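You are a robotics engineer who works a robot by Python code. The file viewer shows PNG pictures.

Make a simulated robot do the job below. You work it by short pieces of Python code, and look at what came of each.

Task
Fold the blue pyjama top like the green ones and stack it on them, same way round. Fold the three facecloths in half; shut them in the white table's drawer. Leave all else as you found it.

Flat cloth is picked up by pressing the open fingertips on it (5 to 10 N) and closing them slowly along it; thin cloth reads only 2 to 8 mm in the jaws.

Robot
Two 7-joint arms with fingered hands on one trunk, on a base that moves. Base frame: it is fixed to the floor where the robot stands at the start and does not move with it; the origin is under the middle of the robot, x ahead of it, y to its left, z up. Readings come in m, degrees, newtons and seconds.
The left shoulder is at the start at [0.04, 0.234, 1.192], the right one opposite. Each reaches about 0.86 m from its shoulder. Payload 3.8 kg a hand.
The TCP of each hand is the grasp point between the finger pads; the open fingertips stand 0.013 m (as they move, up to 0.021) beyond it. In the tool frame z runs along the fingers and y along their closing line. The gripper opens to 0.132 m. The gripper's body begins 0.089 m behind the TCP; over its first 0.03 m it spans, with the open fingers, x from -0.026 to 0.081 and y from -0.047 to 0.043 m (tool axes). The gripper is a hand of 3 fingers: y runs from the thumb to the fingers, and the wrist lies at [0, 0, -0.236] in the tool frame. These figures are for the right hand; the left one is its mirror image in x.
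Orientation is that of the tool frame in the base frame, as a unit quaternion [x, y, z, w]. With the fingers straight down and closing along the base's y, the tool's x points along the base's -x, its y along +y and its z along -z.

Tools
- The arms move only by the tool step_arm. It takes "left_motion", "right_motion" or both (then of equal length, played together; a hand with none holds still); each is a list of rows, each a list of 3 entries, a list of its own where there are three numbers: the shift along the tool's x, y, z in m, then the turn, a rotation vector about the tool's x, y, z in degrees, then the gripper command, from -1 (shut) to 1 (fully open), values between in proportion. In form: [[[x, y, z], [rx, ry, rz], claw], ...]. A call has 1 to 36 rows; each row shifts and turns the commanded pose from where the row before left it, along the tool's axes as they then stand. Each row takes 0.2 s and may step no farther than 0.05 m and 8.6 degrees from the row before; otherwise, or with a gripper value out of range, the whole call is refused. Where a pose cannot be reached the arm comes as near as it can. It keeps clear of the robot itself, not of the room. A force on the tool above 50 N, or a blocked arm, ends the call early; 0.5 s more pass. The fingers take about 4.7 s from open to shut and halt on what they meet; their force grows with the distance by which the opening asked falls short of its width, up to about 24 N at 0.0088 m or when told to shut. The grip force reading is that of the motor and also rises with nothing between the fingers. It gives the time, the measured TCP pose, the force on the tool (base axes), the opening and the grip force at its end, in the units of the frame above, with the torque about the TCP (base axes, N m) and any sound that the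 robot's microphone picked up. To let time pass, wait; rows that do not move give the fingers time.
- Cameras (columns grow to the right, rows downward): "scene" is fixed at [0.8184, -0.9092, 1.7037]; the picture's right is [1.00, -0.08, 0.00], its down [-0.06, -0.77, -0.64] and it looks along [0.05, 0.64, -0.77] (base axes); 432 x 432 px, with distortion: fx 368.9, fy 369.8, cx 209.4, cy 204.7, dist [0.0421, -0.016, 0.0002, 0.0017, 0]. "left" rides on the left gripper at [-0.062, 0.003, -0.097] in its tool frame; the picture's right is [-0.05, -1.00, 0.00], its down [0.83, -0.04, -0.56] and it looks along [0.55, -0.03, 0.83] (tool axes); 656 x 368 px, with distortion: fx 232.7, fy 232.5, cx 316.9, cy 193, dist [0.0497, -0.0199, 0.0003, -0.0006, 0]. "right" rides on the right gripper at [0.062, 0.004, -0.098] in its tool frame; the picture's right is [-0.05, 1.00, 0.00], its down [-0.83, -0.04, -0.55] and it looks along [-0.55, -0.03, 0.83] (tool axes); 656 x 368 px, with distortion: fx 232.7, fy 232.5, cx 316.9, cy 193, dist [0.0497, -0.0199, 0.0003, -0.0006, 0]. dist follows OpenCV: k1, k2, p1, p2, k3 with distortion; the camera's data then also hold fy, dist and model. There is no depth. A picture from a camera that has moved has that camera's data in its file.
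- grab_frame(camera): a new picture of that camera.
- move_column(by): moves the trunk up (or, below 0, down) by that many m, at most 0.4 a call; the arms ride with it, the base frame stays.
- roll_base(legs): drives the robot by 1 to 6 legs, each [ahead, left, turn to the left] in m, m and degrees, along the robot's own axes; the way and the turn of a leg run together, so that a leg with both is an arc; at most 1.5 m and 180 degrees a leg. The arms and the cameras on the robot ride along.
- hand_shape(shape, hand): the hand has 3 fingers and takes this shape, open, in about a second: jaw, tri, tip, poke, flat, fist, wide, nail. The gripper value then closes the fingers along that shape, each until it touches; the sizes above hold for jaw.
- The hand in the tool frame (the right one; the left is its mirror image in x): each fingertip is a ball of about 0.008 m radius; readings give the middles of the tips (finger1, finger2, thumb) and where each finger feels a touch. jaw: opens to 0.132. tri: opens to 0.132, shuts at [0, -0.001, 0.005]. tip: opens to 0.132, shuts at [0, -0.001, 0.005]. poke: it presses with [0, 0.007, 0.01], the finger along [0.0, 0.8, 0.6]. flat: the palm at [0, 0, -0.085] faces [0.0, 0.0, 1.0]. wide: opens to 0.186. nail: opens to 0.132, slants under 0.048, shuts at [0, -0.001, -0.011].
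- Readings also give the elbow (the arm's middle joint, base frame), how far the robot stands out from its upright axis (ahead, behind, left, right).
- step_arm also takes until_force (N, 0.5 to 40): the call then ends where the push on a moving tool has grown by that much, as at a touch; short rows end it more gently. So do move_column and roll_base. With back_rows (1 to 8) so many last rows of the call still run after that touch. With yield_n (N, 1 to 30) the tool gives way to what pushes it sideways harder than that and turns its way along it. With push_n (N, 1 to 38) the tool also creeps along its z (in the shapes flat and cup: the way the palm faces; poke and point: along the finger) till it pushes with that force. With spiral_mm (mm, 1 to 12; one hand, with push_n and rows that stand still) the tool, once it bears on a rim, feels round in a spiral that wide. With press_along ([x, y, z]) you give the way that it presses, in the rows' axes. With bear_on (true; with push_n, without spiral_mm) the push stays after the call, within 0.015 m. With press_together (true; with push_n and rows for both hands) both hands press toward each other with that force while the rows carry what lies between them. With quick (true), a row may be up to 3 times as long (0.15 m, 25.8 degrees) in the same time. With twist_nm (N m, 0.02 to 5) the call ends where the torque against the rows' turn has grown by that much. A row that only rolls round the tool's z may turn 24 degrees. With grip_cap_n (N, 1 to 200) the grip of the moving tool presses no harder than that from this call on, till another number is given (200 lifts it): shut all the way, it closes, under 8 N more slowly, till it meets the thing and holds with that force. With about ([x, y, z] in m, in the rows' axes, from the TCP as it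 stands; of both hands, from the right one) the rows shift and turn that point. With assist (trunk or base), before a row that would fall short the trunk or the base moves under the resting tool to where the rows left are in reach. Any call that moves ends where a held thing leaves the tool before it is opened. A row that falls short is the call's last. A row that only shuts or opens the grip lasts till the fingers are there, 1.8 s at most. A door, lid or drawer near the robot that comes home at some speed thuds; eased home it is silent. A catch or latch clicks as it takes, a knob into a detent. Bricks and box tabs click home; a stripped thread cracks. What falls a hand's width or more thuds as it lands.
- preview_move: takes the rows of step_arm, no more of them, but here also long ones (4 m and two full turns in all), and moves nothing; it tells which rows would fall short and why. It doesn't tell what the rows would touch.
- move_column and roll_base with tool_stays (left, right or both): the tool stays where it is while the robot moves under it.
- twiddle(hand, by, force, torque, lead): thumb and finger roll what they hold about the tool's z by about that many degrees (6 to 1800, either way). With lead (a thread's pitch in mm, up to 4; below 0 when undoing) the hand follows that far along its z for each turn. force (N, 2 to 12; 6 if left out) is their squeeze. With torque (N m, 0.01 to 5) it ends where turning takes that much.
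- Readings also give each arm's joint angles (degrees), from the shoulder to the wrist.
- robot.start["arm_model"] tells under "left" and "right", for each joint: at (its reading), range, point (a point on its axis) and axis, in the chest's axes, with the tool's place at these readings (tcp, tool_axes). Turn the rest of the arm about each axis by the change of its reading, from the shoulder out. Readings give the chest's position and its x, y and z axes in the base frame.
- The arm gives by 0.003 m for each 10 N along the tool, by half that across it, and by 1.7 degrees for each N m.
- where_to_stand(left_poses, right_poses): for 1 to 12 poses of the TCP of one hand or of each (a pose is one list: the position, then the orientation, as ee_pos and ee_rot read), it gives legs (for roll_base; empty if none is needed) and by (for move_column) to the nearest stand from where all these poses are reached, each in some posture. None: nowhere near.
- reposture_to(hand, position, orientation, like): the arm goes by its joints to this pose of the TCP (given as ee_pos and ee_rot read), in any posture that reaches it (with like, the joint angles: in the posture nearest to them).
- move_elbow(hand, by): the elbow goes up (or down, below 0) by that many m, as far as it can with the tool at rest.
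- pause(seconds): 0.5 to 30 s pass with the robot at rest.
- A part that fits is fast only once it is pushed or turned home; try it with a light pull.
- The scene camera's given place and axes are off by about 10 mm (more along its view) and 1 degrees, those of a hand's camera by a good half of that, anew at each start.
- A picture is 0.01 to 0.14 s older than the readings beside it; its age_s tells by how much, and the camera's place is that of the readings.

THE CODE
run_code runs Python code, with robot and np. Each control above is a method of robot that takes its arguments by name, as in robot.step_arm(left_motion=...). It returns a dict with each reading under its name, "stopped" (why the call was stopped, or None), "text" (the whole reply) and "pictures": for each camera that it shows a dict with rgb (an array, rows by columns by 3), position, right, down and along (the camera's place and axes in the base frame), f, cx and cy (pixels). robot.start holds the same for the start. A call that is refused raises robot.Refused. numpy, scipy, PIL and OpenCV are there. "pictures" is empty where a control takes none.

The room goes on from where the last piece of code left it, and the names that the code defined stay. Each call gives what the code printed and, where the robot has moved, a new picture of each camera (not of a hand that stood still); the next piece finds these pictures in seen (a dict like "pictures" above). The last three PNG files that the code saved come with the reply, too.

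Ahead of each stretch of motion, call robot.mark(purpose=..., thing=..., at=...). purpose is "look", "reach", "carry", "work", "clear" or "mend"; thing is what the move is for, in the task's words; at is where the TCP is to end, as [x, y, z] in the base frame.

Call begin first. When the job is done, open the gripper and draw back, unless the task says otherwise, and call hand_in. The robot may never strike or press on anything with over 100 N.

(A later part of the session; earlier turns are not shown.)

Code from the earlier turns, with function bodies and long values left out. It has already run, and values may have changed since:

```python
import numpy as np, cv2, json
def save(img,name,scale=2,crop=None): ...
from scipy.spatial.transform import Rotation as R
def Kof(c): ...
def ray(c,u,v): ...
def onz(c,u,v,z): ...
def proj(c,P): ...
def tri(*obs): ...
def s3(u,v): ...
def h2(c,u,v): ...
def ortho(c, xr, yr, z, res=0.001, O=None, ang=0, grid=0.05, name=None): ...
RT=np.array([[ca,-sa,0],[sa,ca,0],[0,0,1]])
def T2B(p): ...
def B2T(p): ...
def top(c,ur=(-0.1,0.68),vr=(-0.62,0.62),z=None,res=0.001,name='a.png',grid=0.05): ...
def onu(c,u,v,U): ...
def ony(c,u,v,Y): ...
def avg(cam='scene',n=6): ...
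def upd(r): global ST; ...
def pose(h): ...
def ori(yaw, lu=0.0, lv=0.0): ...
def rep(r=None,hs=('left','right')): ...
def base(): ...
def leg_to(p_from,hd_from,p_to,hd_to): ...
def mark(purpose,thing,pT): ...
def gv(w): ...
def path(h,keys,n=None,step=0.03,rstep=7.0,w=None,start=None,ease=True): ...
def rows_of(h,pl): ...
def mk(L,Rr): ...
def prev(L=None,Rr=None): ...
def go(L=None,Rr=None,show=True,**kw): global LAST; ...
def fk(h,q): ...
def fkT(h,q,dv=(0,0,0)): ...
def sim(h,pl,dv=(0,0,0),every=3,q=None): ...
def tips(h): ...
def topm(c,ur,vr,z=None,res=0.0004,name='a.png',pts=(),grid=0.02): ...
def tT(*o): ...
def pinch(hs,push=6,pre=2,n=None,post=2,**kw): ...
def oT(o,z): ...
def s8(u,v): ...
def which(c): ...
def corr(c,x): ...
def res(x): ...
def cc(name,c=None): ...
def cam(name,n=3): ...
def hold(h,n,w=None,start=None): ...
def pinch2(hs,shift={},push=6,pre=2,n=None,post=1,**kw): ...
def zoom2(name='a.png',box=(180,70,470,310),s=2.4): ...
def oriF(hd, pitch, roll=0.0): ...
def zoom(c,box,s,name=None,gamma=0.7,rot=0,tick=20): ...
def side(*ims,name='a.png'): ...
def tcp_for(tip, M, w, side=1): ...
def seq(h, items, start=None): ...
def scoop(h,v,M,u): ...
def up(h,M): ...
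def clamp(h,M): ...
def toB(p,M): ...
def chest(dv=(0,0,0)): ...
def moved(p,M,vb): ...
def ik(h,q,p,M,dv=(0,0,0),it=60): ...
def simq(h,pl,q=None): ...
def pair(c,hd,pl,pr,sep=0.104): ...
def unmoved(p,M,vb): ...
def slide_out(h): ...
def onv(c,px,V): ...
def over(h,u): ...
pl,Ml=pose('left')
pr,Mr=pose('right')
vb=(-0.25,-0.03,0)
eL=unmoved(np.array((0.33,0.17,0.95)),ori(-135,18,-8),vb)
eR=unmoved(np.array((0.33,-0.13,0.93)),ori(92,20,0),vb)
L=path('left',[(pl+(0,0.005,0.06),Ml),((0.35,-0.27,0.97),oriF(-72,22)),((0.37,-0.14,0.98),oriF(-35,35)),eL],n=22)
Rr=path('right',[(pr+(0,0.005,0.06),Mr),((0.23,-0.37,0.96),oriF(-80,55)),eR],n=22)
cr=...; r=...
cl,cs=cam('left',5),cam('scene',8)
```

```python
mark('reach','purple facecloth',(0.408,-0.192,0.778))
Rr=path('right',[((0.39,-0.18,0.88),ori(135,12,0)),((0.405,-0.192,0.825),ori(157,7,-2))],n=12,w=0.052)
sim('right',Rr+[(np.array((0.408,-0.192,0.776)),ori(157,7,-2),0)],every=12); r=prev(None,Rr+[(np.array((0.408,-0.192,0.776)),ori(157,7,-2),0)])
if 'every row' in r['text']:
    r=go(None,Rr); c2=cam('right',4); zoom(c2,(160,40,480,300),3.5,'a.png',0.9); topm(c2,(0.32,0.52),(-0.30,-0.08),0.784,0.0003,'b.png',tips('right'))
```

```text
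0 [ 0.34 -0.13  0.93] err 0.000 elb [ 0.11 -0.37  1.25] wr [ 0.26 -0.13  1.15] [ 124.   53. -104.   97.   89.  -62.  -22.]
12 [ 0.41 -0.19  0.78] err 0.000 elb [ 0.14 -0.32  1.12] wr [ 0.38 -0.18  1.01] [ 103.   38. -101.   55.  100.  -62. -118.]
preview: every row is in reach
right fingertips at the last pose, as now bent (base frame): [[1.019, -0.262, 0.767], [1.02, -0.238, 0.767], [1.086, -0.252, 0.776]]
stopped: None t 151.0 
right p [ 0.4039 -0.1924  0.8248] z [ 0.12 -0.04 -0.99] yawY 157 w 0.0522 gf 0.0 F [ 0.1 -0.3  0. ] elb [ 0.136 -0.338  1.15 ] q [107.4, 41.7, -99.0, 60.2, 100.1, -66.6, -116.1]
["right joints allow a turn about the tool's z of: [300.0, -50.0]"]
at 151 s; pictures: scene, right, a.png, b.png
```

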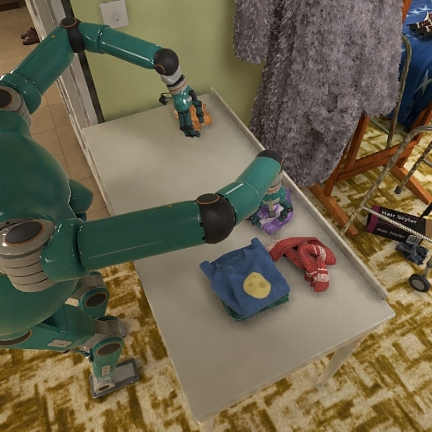

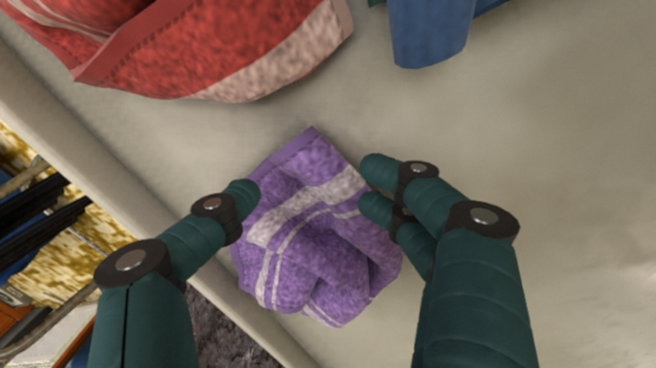

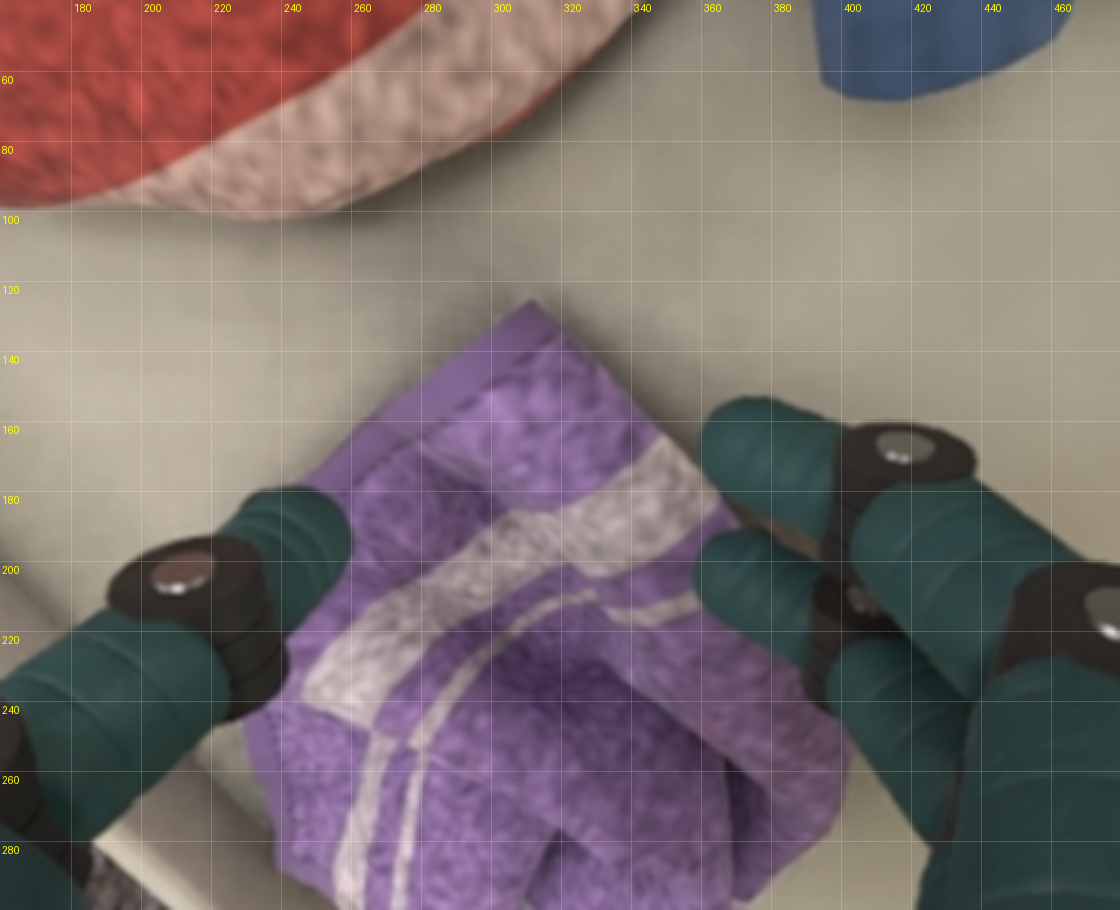

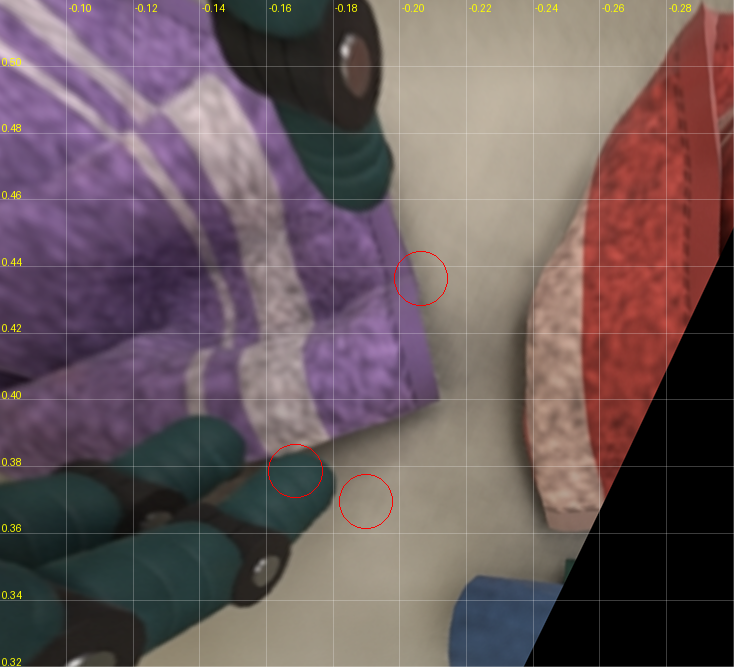

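```python
print(tT((c2,312,126),(cs,269.5,233.5)),tT((c2,312,126),(cr,242,128)))
Rr=seq('right',[((0.411,-0.193,0.80),ori(152,3,-1),None,3),((0.411,-0.193,0.785),None,None,1)])
r=prev(None,Rr+[(np.array((0.411,-0.193,0.772)),Rr[-1][1],0)])
if 'every row' in r['text']:
    Rr+=seq('right',[((0.411,-0.193,0.7755),None,None,2)],Rr[-1])
    r=go(None,Rr); r=pinch2(['right'],push=5,pre=2,post=2); zoom(cam('right'),(160,40,480,300),3,'a.png',0.9)
```

```text
(array([ 0.3994, -0.2105,  0.7837]), [0.0009, 0.0009]) (array([ 0.4019, -0.2096,  0.7837]), [0.0021, 0.0021])
preview: every row is in reach
right fingertips at the last pose, as now bent (base frame): [[1.021, -0.257, 0.765], [1.024, -0.234, 0.765], [1.09, -0.254, 0.77]]
stopped: None t 152.5 
right p [ 0.4116 -0.1924  0.7796] z [ 0.05 -0.01 -1.  ] yawY 152 w 0.0522 gf 0.0 F [-1.5 -1.6  8.6] elb [ 0.14  -0.306  1.106] q [101.5, 33.8, -96.1, 44.0, 103.0, -68.6, -121.4]
["right joints allow a turn about the tool's z of: [300.0, -50.0]"]
stopped: None t 158.7 
right p [ 0.412  -0.1917  0.7773] z [ 0.06 -0.02 -1.  ] yawY 152 w 0.0072 gf 24.3 F [-0.9 -0.4  5.6] elb [ 0.141 -0.305  1.105] q [101.3, 33.8, -96.1, 44.2, 102.4, -68.3, -120.9]
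["right joints allow a turn about the tool's z of: [300.0, -50.0]"]
at 159 s; pictures: scene, right, a.png
```

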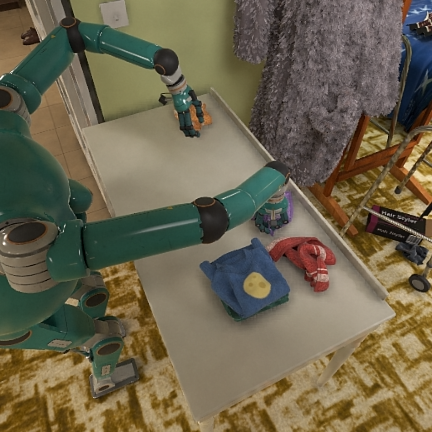

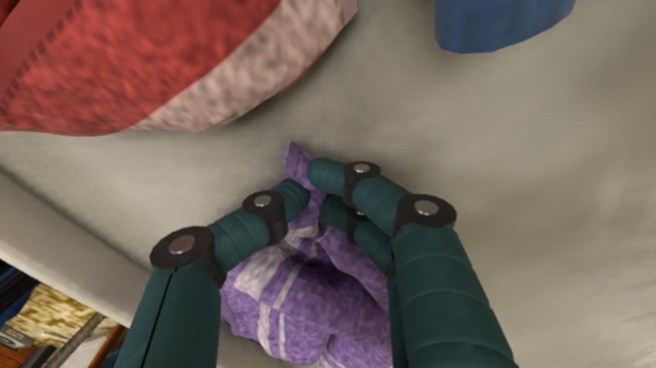

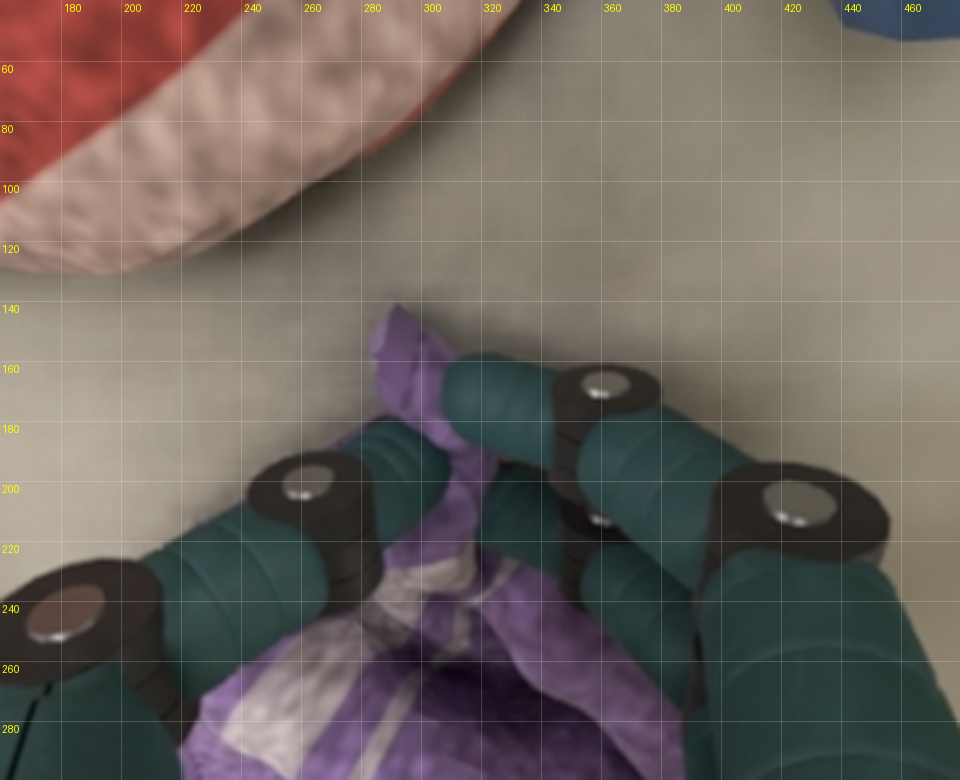

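```python
mark('work','purple facecloth',(0.12,-0.07,0.86))
Rr=path('right',[((0.40,-0.18,0.83),ori(150,5,0)),((0.34,-0.10,0.95),ori(140,5,0)),((0.24,-0.04,0.97),ori(128,0,0)),((0.16,-0.055,0.91),ori(120,0,0)),((0.10,-0.08,0.84),ori(120,0,0))],n=22)
L=path('left',[((0.24,0.24,0.95),ori(-140,8,-12))],n=10)
r=prev(L,Rr)
if 'every row' in r['text']:
    r=go(L,Rr); cs=cam('scene'); top(cs,(0,0.6),(-0.35,0.35),z=0.77,res=0.0007,name='a.png'); top(cam('left'),(0,0.6),(-0.35,0.35),z=0.77,res=0.0007,name='b.png')
```

```text
preview: every row is in reach
left fingertips at the last pose, as now bent (base frame): [[0.716, 0.07, 0.943], [0.737, 0.059, 0.949], [0.759, 0.123, 0.945]]
right fingertips at the last pose, as now bent (base frame): [[0.711, -0.259, 0.835], [0.726, -0.24, 0.834], [0.73, -0.26, 0.836]]
stopped: None t 164.3 
left p [0.2405 0.2395 0.9496] z [ 0.14 -0.2  -0.97] yawY -140 w 0.0499 gf 0.2 F [-0.1  0.1  0.1] elb [-0.021  0.479  1.204] q [100.5, 87.4, -77.1, 110.9, 103.2, -69.9, -95.1]
right p [ 0.1016 -0.0808  0.8379] z [ 0. -0. -1.] yawY 120 w 0.0061 gf 24.1 F [0.2 0.  0.2] elb [ 0.126 -0.341  1.218] q [119.2, 45.5, -104.3, 124.2, 89.3, -61.4, -18.1]
["left joints allow a turn about the tool's z of: [70.0, -270.0]", "right joints allow a turn about the tool's z of: [190.0, -150.0]"]
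at 164 s; pictures: scene, right, left, a.png, b.png
```

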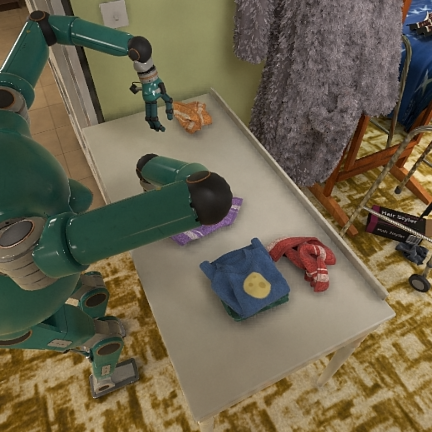

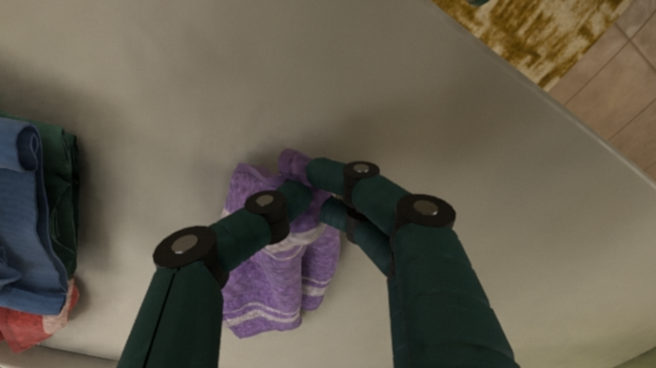

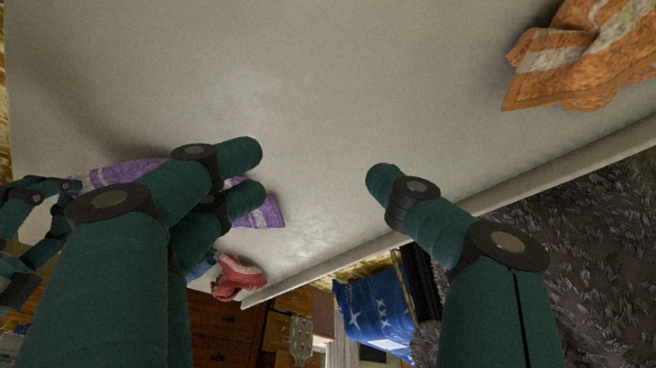

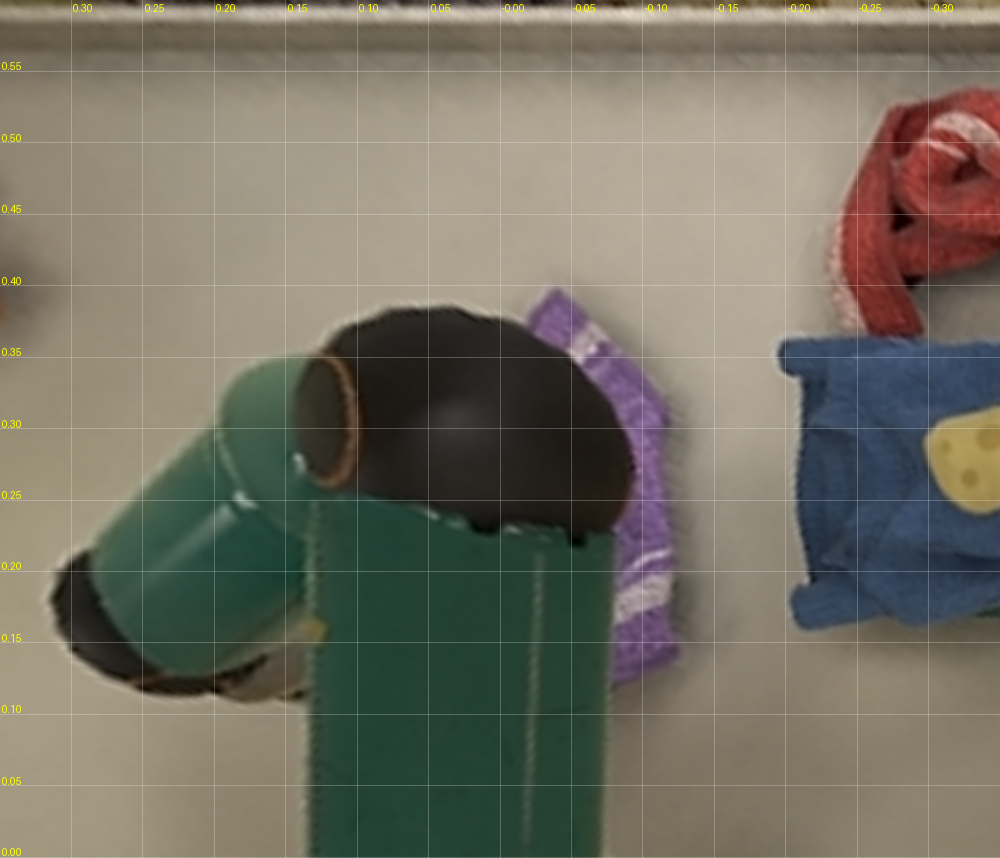

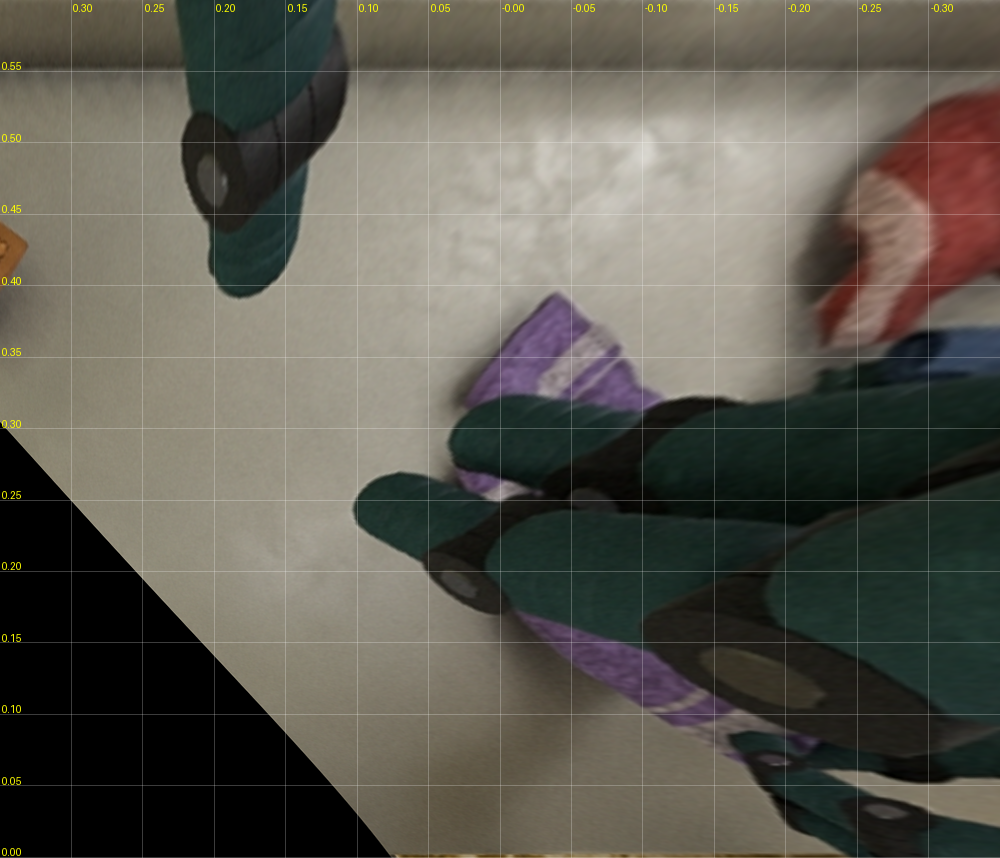

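```python
cr,cl,cs=cam('right',5),cam('left',5),cam('scene',6)
side(zoom(cr,(205,135,365,350),4.5,gamma=.8),zoom(cs,(165,185,255,255),7,gamma=.9))
zoom(cl,(50,135,300,245),5,'b.png',.7)
top(cr,(0.05,0.45),(-0.2,0.15),z=0.77,res=0.0005,name='c.png')
```

```text
at 164 s; pictures: a.png, b.png, c.png
```

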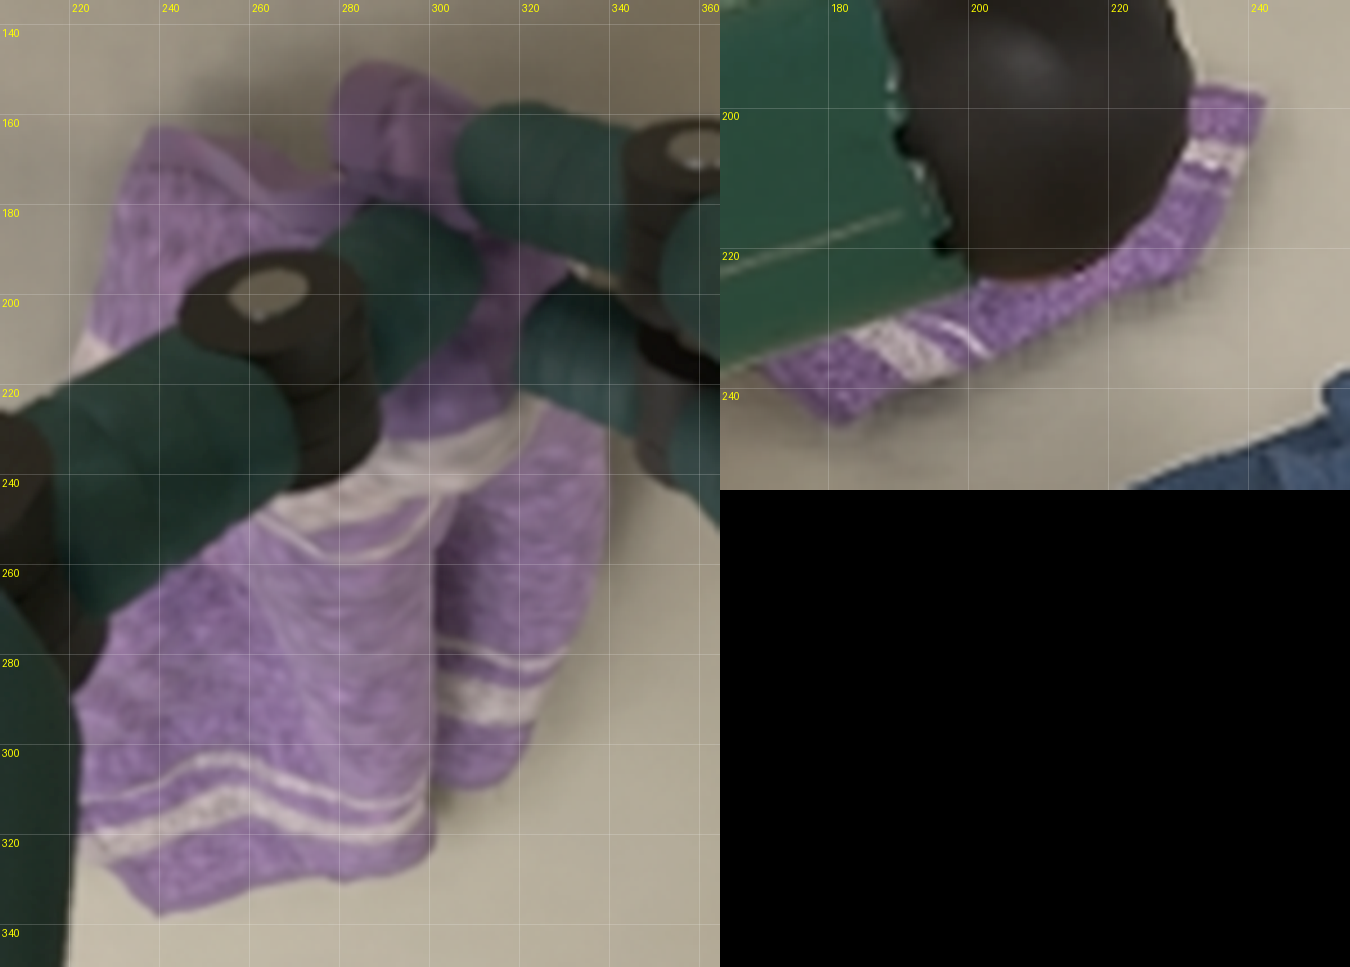

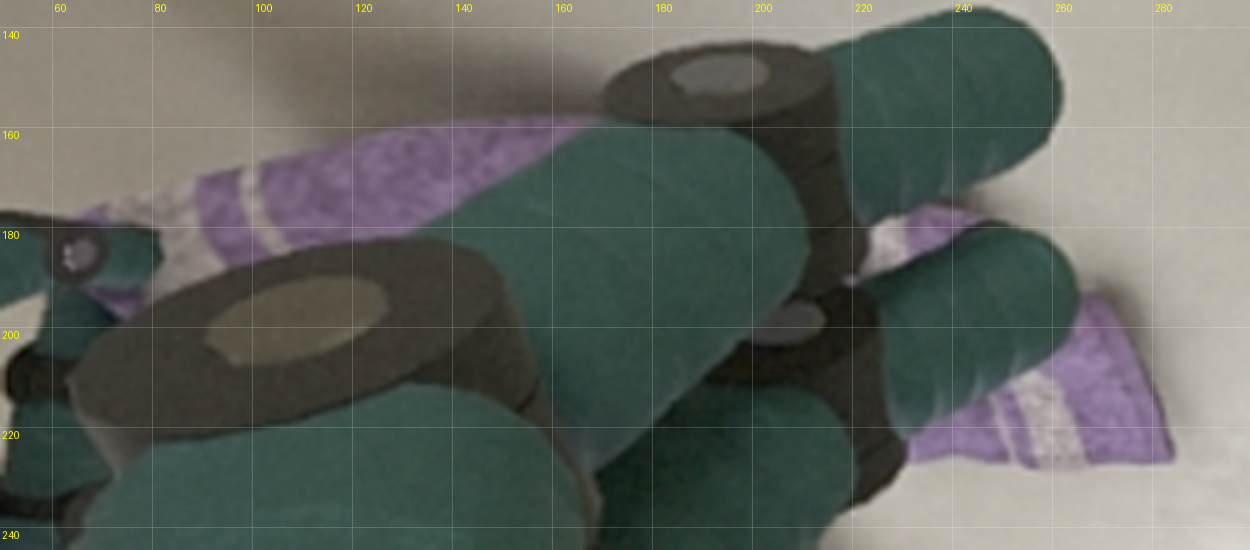

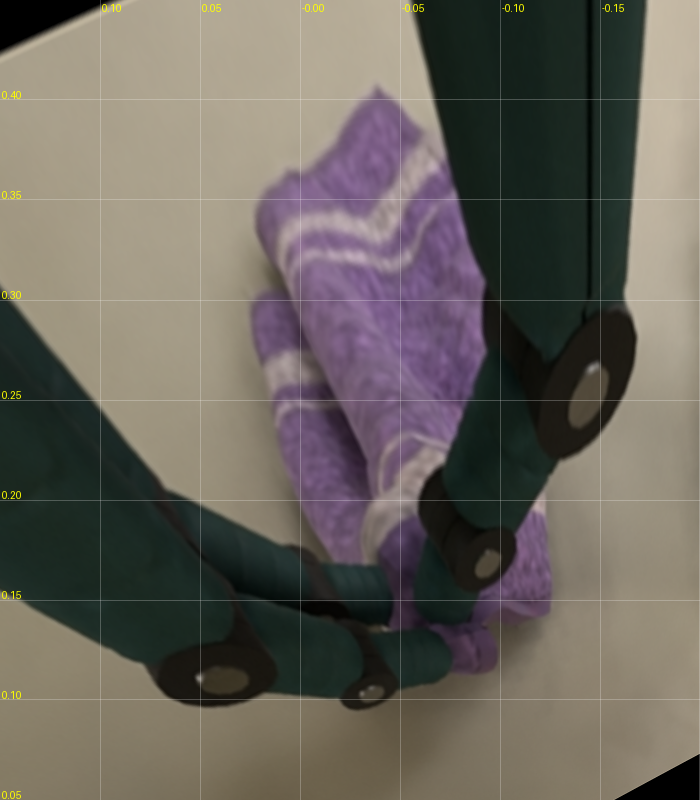

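```python
mark('work','purple facecloth',(0.28,-0.02,1.15))
Rr=path('right',[((0.17,-0.06,0.96),ori(112,22,3)),((0.25,-0.03,1.08),ori(104,48,8)),((0.28,-0.02,1.15),ori(100,62,10))],n=16)
L=path('left',[((0.22,0.20,0.96),ori(-175,12,-50))],n=16)
sim('left',L,every=15);sim('right',Rr,every=5);r=prev(L,Rr)
if 'every row' in r['text']:
    r=go(L,Rr); cr,cl,cs=cam('right',3),cam('left',3),cam('scene',6); zoom(cs,(150,70,290,230),7,'a.png',.9)
```

```text
0 [0.24 0.24 0.95] err 0.000 elb [-0.02  0.48  1.2 ] wr [0.21 0.29 1.18] [100.  88. -77. 111. 104. -69. -96.]
15 [0.22 0.2  0.96] err 0.000 elb [-0.08  0.51  1.18] wr [0.18 0.38 1.11] [  75.   97.  -65.  111.  145.  -45. -169.]
0 [ 0.11 -0.08  0.85] err 0.000 elb [ 0.12 -0.34  1.22] wr [ 0.1  -0.08  1.08] [ 120.   46. -104.  125.   89.  -62.  -17.]
5 [ 0.17 -0.06  0.95] err 0.000 elb [ 0.1  -0.35  1.29] wr [ 0.08 -0.07  1.17] [133.  50. -99. 128.  83. -67.  -4.]
10 [ 0.24 -0.04  1.05] err 0.000 elb [ 0.08 -0.34  1.33] wr [ 0.08 -0.06  1.23] [140.  51. -97. 126.  70. -71.   7.]
15 [ 0.28 -0.02  1.15] err 0.000 elb [ 0.06 -0.34  1.35] wr [ 0.07 -0.05  1.26] [145.  51. -96. 124.  56. -76.  15.]
preview: every row is in reach
left fingertips at the last pose, as now bent (base frame): [[0.708, 0.038, 0.944], [0.713, 0.024, 0.963], [0.768, 0.064, 0.962]]
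right fingertips at the last pose, as now bent (base frame): [[0.865, -0.131, 1.138], [0.874, -0.123, 1.159], [0.875, -0.14, 1.149]]
stopped: None t 168.5 
left p [0.2201 0.2003 0.9604] z [ 0.18 -0.76 -0.62] yawY -172 w 0.0499 gf 0.0 F [ 0.6  0.2 -0.3] elb [-0.081  0.512  1.183] q [76.4, 97.3, -66.5, 110.8, 146.0, -44.7, -169.8]
right p [ 0.2804 -0.0198  1.1496] z [ 0.88  0.14 -0.46] yawY 100 w 0.0058 gf 23.7 F [-1.7 -0.9 -1.4] elb [ 0.065 -0.339  1.347] q [144.8, 51.0, -96.2, 123.8, 55.8, -75.8, 15.3]
["left joints allow a turn about the tool's z of: [0.0, -360.0]", "right joints allow a turn about the tool's z of: [200.0, -200.0]"]
at 170 s; pictures: scene, right, left, a.png
```

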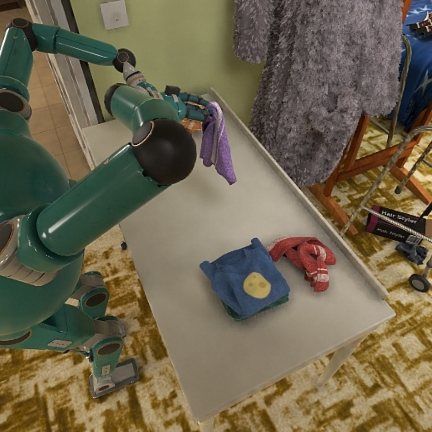

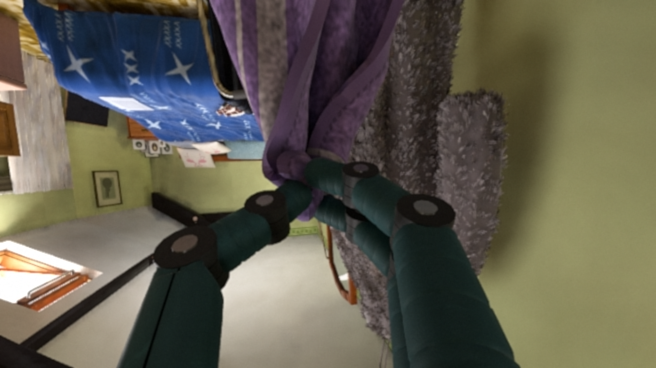

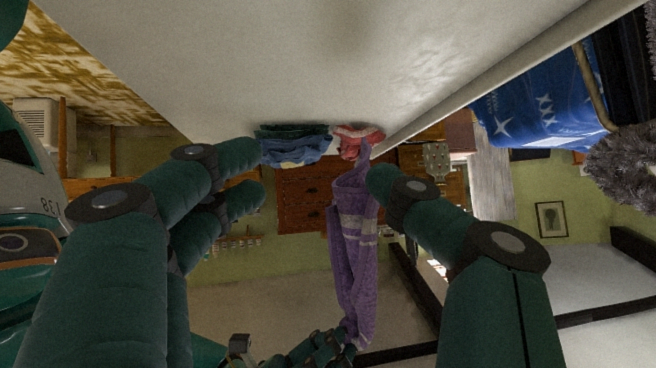

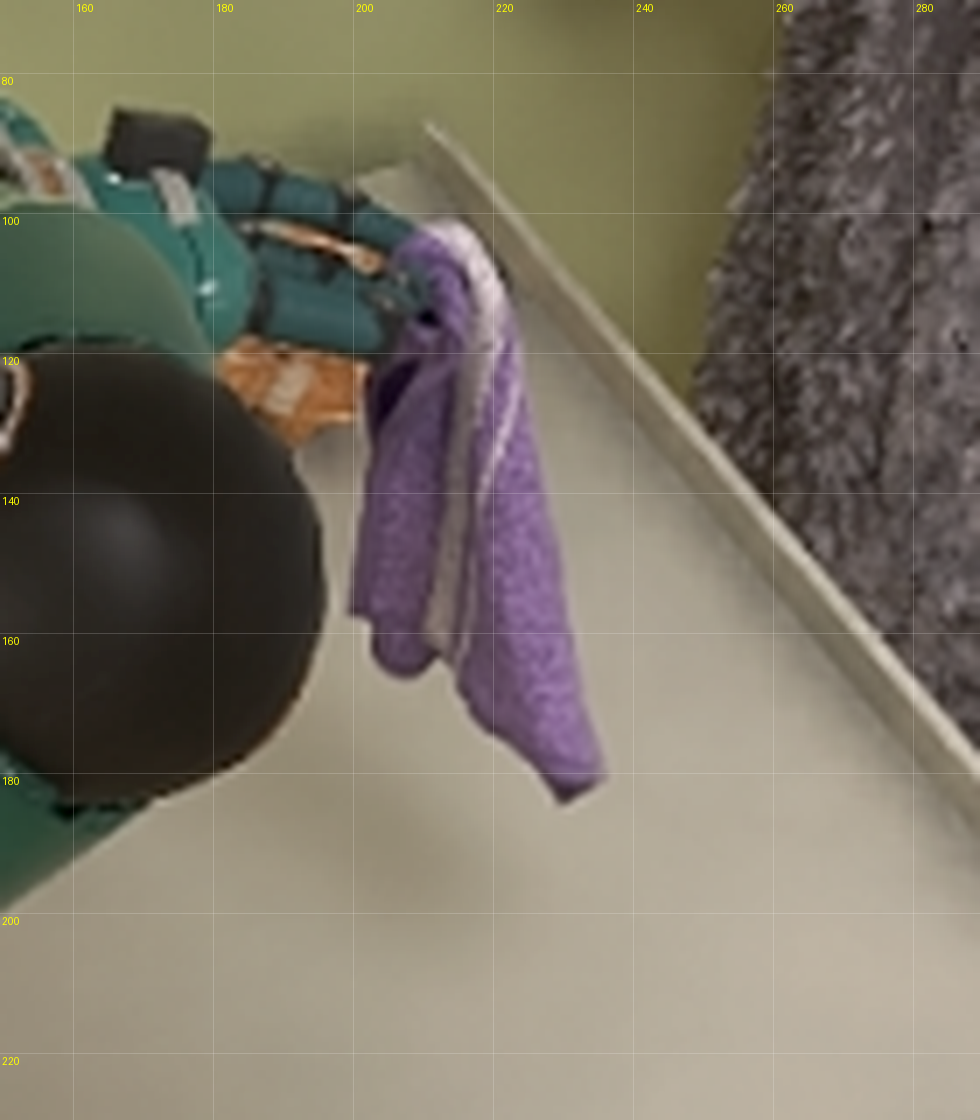

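```python
cl=cam('left',8); side(zoom(cl,(305,125,400,360),4.5,gamma=.6),zoom(cs,(190,130,245,190),13,gamma=.8,tick=10))
```

```text
at 170 s; pictures: a.png
```

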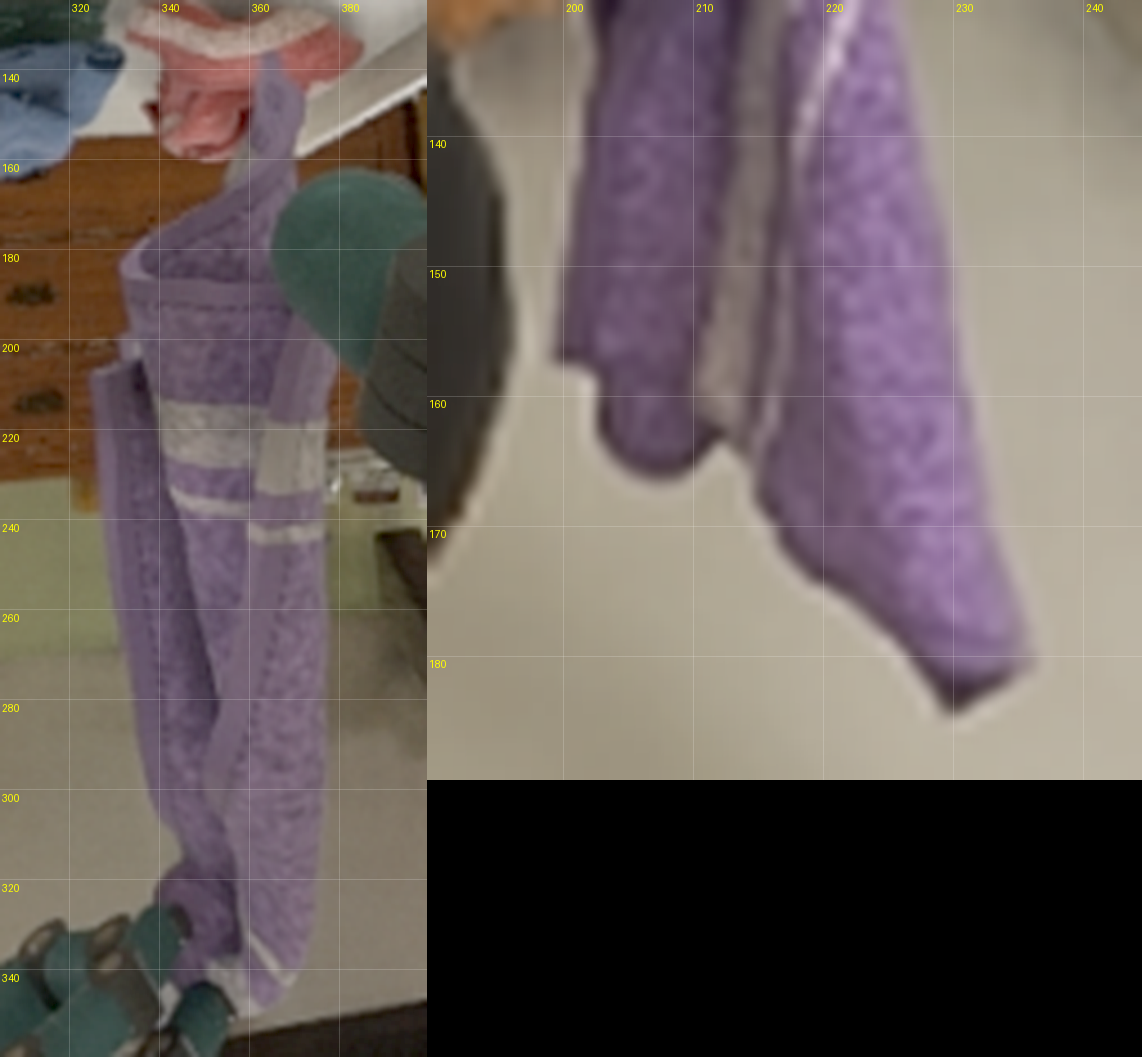

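```python
print('B',tT((cl,325,208),(cs,199.5,157)))
print('B in',tT((cl,336,205),(cs,202.5,158.5)))
print('B up',tT((cl,329,260),(cs,201.3,140)),tT((cl,329,260),(cs,201.6,136)))
print('C',tT((cl,365,136),(cs,230,184.3)))
for V in(0.0,0.02,0.04): print('D',onv(cl,(372,186),V))
print(B2T(cl['position']),B2T(cs['position']))
```

```text
B (array([0.266 , 0.0084, 0.9701]), [0.0023, 0.0023])
B in (array([0.2779, 0.0069, 0.965 ]), [0.002, 0.002])
B up (array([ 0.2683, -0.0033,  1.0407]), [0.0032, 0.0032]) (array([0.2703, 0.0047, 1.0425]), [0.0082, 0.0082])
C (array([ 0.3493, -0.036 ,  0.8592]), [0.0006, 0.0006])
D [0.3361 0.     0.9433]
D [0.3273 0.02   0.9451]
D [0.3184 0.04   0.947 ]
[0.1996 0.3086 0.9723] [-0.0439 -0.7334  1.7113]
at 170 s; pictures: none, as the robot has not moved
```

```python
rep()
def oriL(hd,pitch):
    # left hand pointing along heading hd, jaws side by side, thumb on the left, camera below
    return R.from_euler('z',hd,degrees=True).as_matrix()@ori(-90,90-pitch,0)
Rr=path('right',[((0.36,-0.02,1.15),None)],n=14)
L=path('left',[((0.24,0.12,0.975),ori(-135,45,-32)),((0.295,0.015,0.99),oriL(-8,18))],n=14,w=0.036)
mark('reach','purple facecloth',(0.356,0.008,0.978))
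sim('left',L,every=4);sim('right',Rr,every=15);r=prev(L,Rr)
if 'every row' in r['text']:
    r=go(L,Rr); cl,cs=cam('left',5),cam('scene',6); side(zoom(cl,(220,60,420,340),3.3,gamma=.6),zoom(cs,(205,110,285,190),9,gamma=.8,tick=10))
```

```text
left p [0.2201 0.2003 0.9604] z [ 0.18 -0.76 -0.62] yawY -172 w 0.0499 gf 0.0 F [ 0.6  0.2 -0.3] elb [-0.081  0.512  1.183] q [76.4, 97.3, -66.5, 110.8, 146.0, -44.7, -169.8]
right p [ 0.2804 -0.0198  1.1496] z [ 0.88  0.14 -0.46] yawY 100 w 0.0058 gf 23.7 F [-1.7 -0.9 -1.4] elb [ 0.065 -0.339  1.347] q [144.8, 51.0, -96.2, 123.8, 55.8, -75.8, 15.3]
0 [0.22 0.2  0.96] err 0.000 elb [-0.09  0.51  1.19] wr [0.17 0.38 1.11] [  76.   98.  -67.  113.  145.  -41. -167.]
4 [0.23 0.15 0.97] err 0.000 elb [-0.08  0.51  1.2 ] wr [0.11 0.3  1.11] [ 88.  99. -78. 132.  81. -18. -87.]
8 [0.25 0.09 0.98] err 0.000 elb [-0.03  0.44  0.97] wr [0.07 0.19 1.1 ] [ 48.  56. -24. 141.  33. -73. -53.]
12 [0.29 0.02 0.99] err 0.000 elb [0.03 0.31 0.91] wr [0.07 0.06 1.07] [ 57.  30. -40. 132.  -7. -90. -39.]
13 [0.3  0.01 0.99] err 0.000 elb [0.03 0.3  0.9 ] wr [0.07 0.05 1.06] [ 58.  28. -41. 130. -11. -91. -37.]
0 [ 0.28 -0.02  1.15] err 0.000 elb [ 0.07 -0.34  1.35] wr [ 0.08 -0.05  1.26] [145.  51. -96. 123.  56. -76.  15.]
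13 [ 0.36 -0.02  1.15] err 0.000 elb [ 0.08 -0.34  1.33] wr [ 0.15 -0.05  1.26] [140.  50. -99. 109.  53. -66.   6.]
preview: every row is in reach
left fingertips at the last pose, as now bent (base frame): [[0.88, -0.129, 0.976], [0.888, -0.128, 0.999], [0.868, -0.063, 0.988]]
right fingertips at the last pose, as now bent (base frame): [[0.939, -0.104, 1.138], [0.948, -0.096, 1.159], [0.95, -0.113, 1.149]]
stopped: None t 173.5 
left p [0.2945 0.0149 0.9898] z [ 0.94 -0.13 -0.31] yawY -98 w 0.0368 gf 0.1 F [-2.2 -0.5  0.1] elb [0.087 0.341 1.016] q [77.1, 43.5, -62.5, 130.9, -0.3, -93.7, -10.3]
right p [ 0.359  -0.0209  1.1495] z [ 0.88  0.14 -0.46] yawY 100 w 0.0058 gf 24.0 F [-2.  -1.  -1.2] elb [ 0.08  -0.337  1.326] q [140.2, 49.7, -98.4, 109.6, 53.3, -66.6, 6.2]
["left joints allow a turn about the tool's z of: [250.0, -180.0]", "right joints allow a turn about the tool's z of: [260.0, -200.0]"]
at 175 s; pictures: scene, right, left, a.png
```

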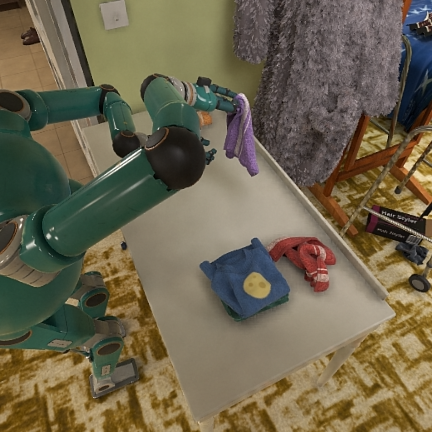

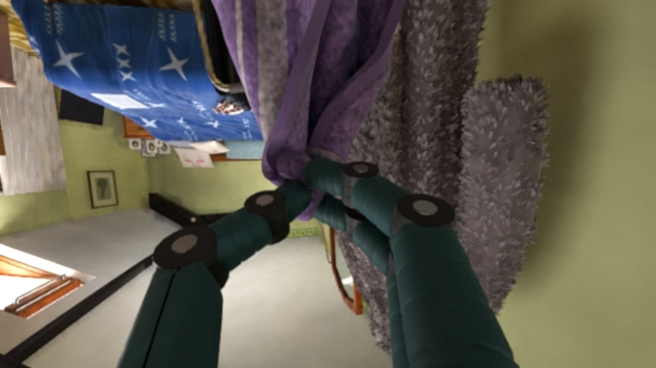

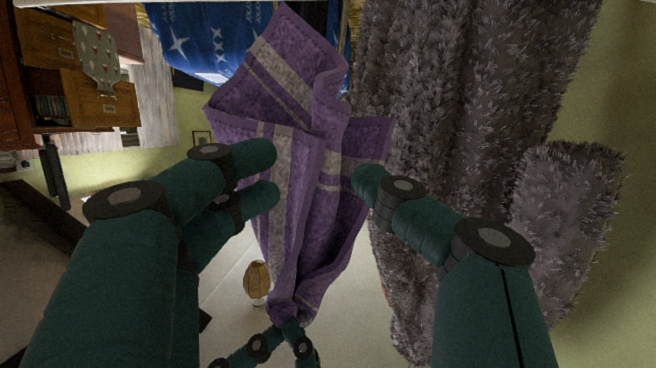

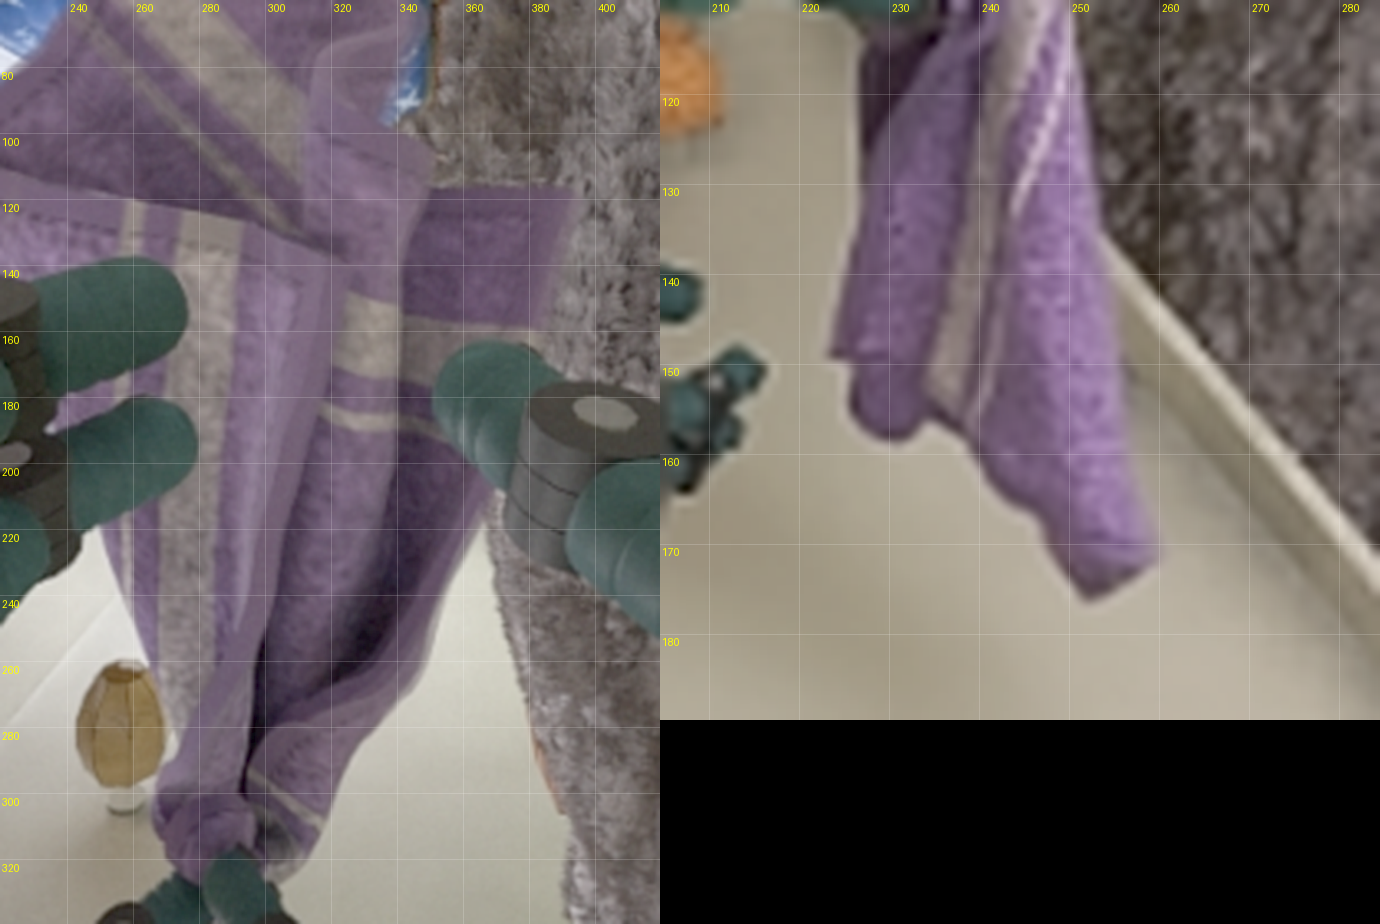

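```python
print('B',tT((cl,326,139),(cs,223.3,149)),'stripe end',tT((cl,272,125),(cs,236,154.5)), 'fold', tT((cl,203,108),(cs,245,166)))
o,d=ray(cl,393,116);o=B2T(o);d=RT.T@d
for U in(0.37,0.38,0.39,0.40,0.41): print((o+d*(U-o[0])/d[0]).round(3))
o,d=ray(cl,345,116);o=B2T(o);d=RT.T@d
for z in(0.943,0.947,0.951): print('D edge',(o+d*(z-o[2])/d[2]).round(3))
zoom(cl,(195,0,410,230),5,'a.png',.6)
```

```text
B (array([0.3475, 0.012 , 0.9697]), [0.0007, 0.0007]) stripe end (array([ 0.3698, -0.0287,  0.9657]), [0.0041, 0.0041]) fold (array([ 0.3707, -0.0805,  0.9581]), [0.0079, 0.0079])
[0.37  0.058 0.953]
[0.38  0.06  0.953]
[0.39  0.061 0.952]
[0.4   0.063 0.952]
[0.41  0.065 0.952]
D edge [0.627 0.021 0.943]
D edge [0.536 0.022 0.947]
D edge [0.445 0.023 0.951]
at 175 s; pictures: a.png
```

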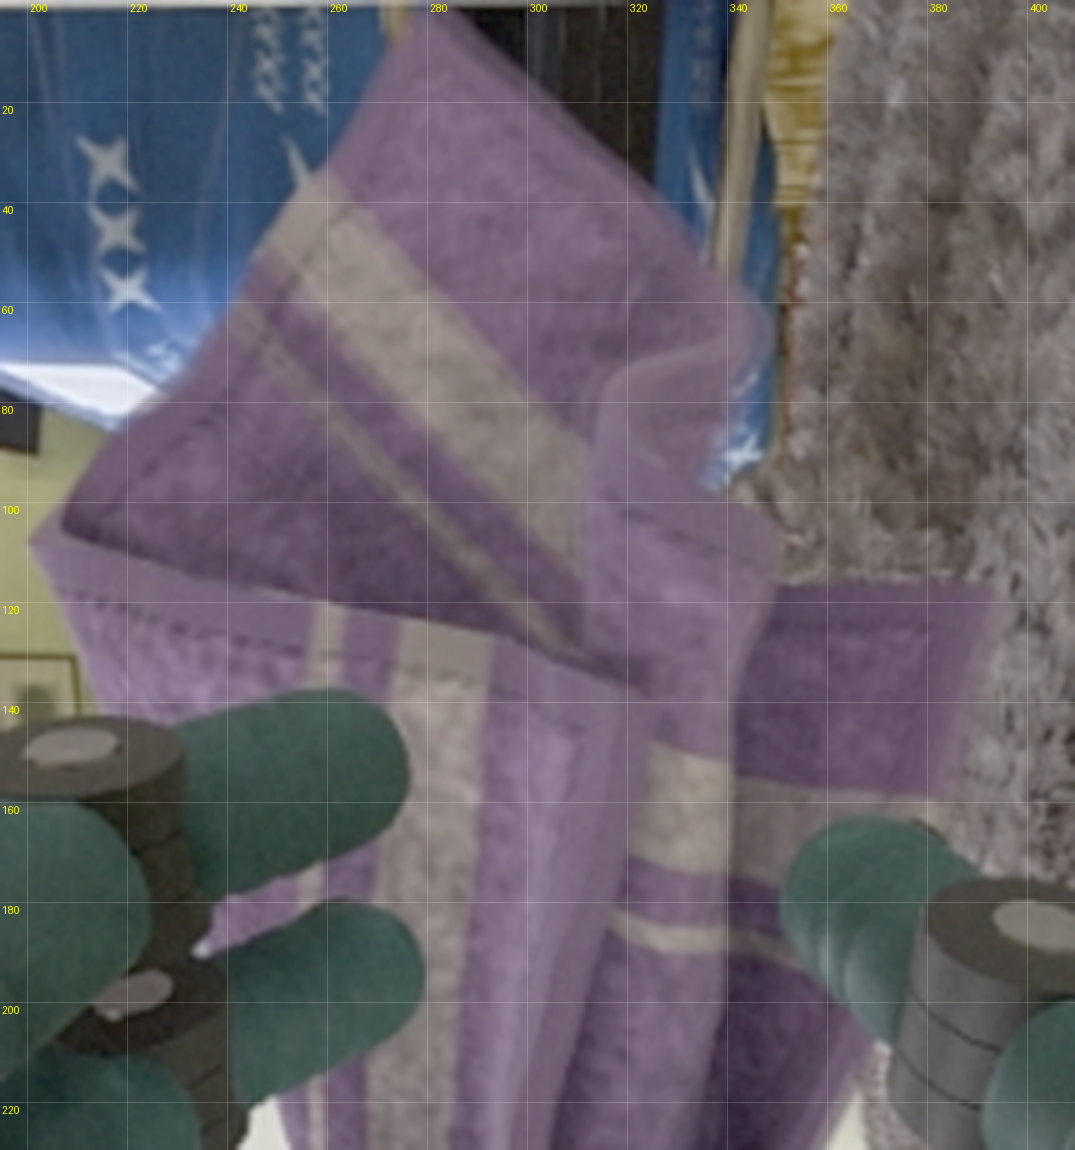

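```python
MD=oriL(-66,30); gD=np.array((0.393,0.044,0.970))
L=path('left',[((0.315,0.075,0.995),oriL(-35,24)),(gD-MD[:,2]*0.05,MD)],n=12,w=0.034)
L2=seq('left',[(gD,None,None,4)],L[-1])
mark('reach','purple facecloth',gD)
sim('left',L+L2,every=4);r=prev(L+L2,None)
if 'every row' in r['text']:
    cl0=cl; r=go(L,None); cl,cs=cam('left',5),cam('scene',3); zoom(cl,(200,40,440,300),4,'a.png',gamma=.6)
```

```text
0 [0.3  0.02 0.99] err 0.000 elb [0.08 0.36 1.02] wr [0.07 0.06 1.07] [ 76.  47. -61. 132.   2. -90. -11.]
4 [0.31 0.07 0.99] err 0.000 elb [0.01 0.46 1.1 ] wr [0.13 0.18 1.09] [ 74.  72. -57. 130.  24. -47. -22.]
8 [0.35 0.08 1.  ] err 0.000 elb [0.02 0.45 1.19] wr [0.22 0.25 1.1 ] [ 101.   79.  -89.  109.  105.  -11. -101.]
12 [0.38 0.07 0.99] err 0.000 elb [0.05 0.43 1.13] wr [0.3  0.26 1.11] [  88.   68.  -67.   89.  129.  -36. -138.]
15 [0.39 0.04 0.97] err 0.000 elb [0.07 0.41 1.12] wr [0.31 0.23 1.09] [  89.   62.  -69.   85.  127.  -33. -137.]
preview: every row is in reach
left fingertips at the last pose, as now bent (base frame): [[0.934, -0.052, 0.957], [0.943, -0.061, 0.978], [0.976, -0.018, 0.968]]
stopped: None t 177.6 
left p [0.3762 0.0833 0.9947] z [ 0.35 -0.79 -0.5 ] yawY -156 w 0.0345 gf 0.1 F [-0.1  0.1  0. ] elb [0.045 0.437 1.125] q [86.6, 69.3, -63.9, 89.9, 128.9, -37.0, -137.5]
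["left joints allow a turn about the tool's z of: [40.0, -330.0]"]
at 178 s; pictures: scene, left, a.png
```

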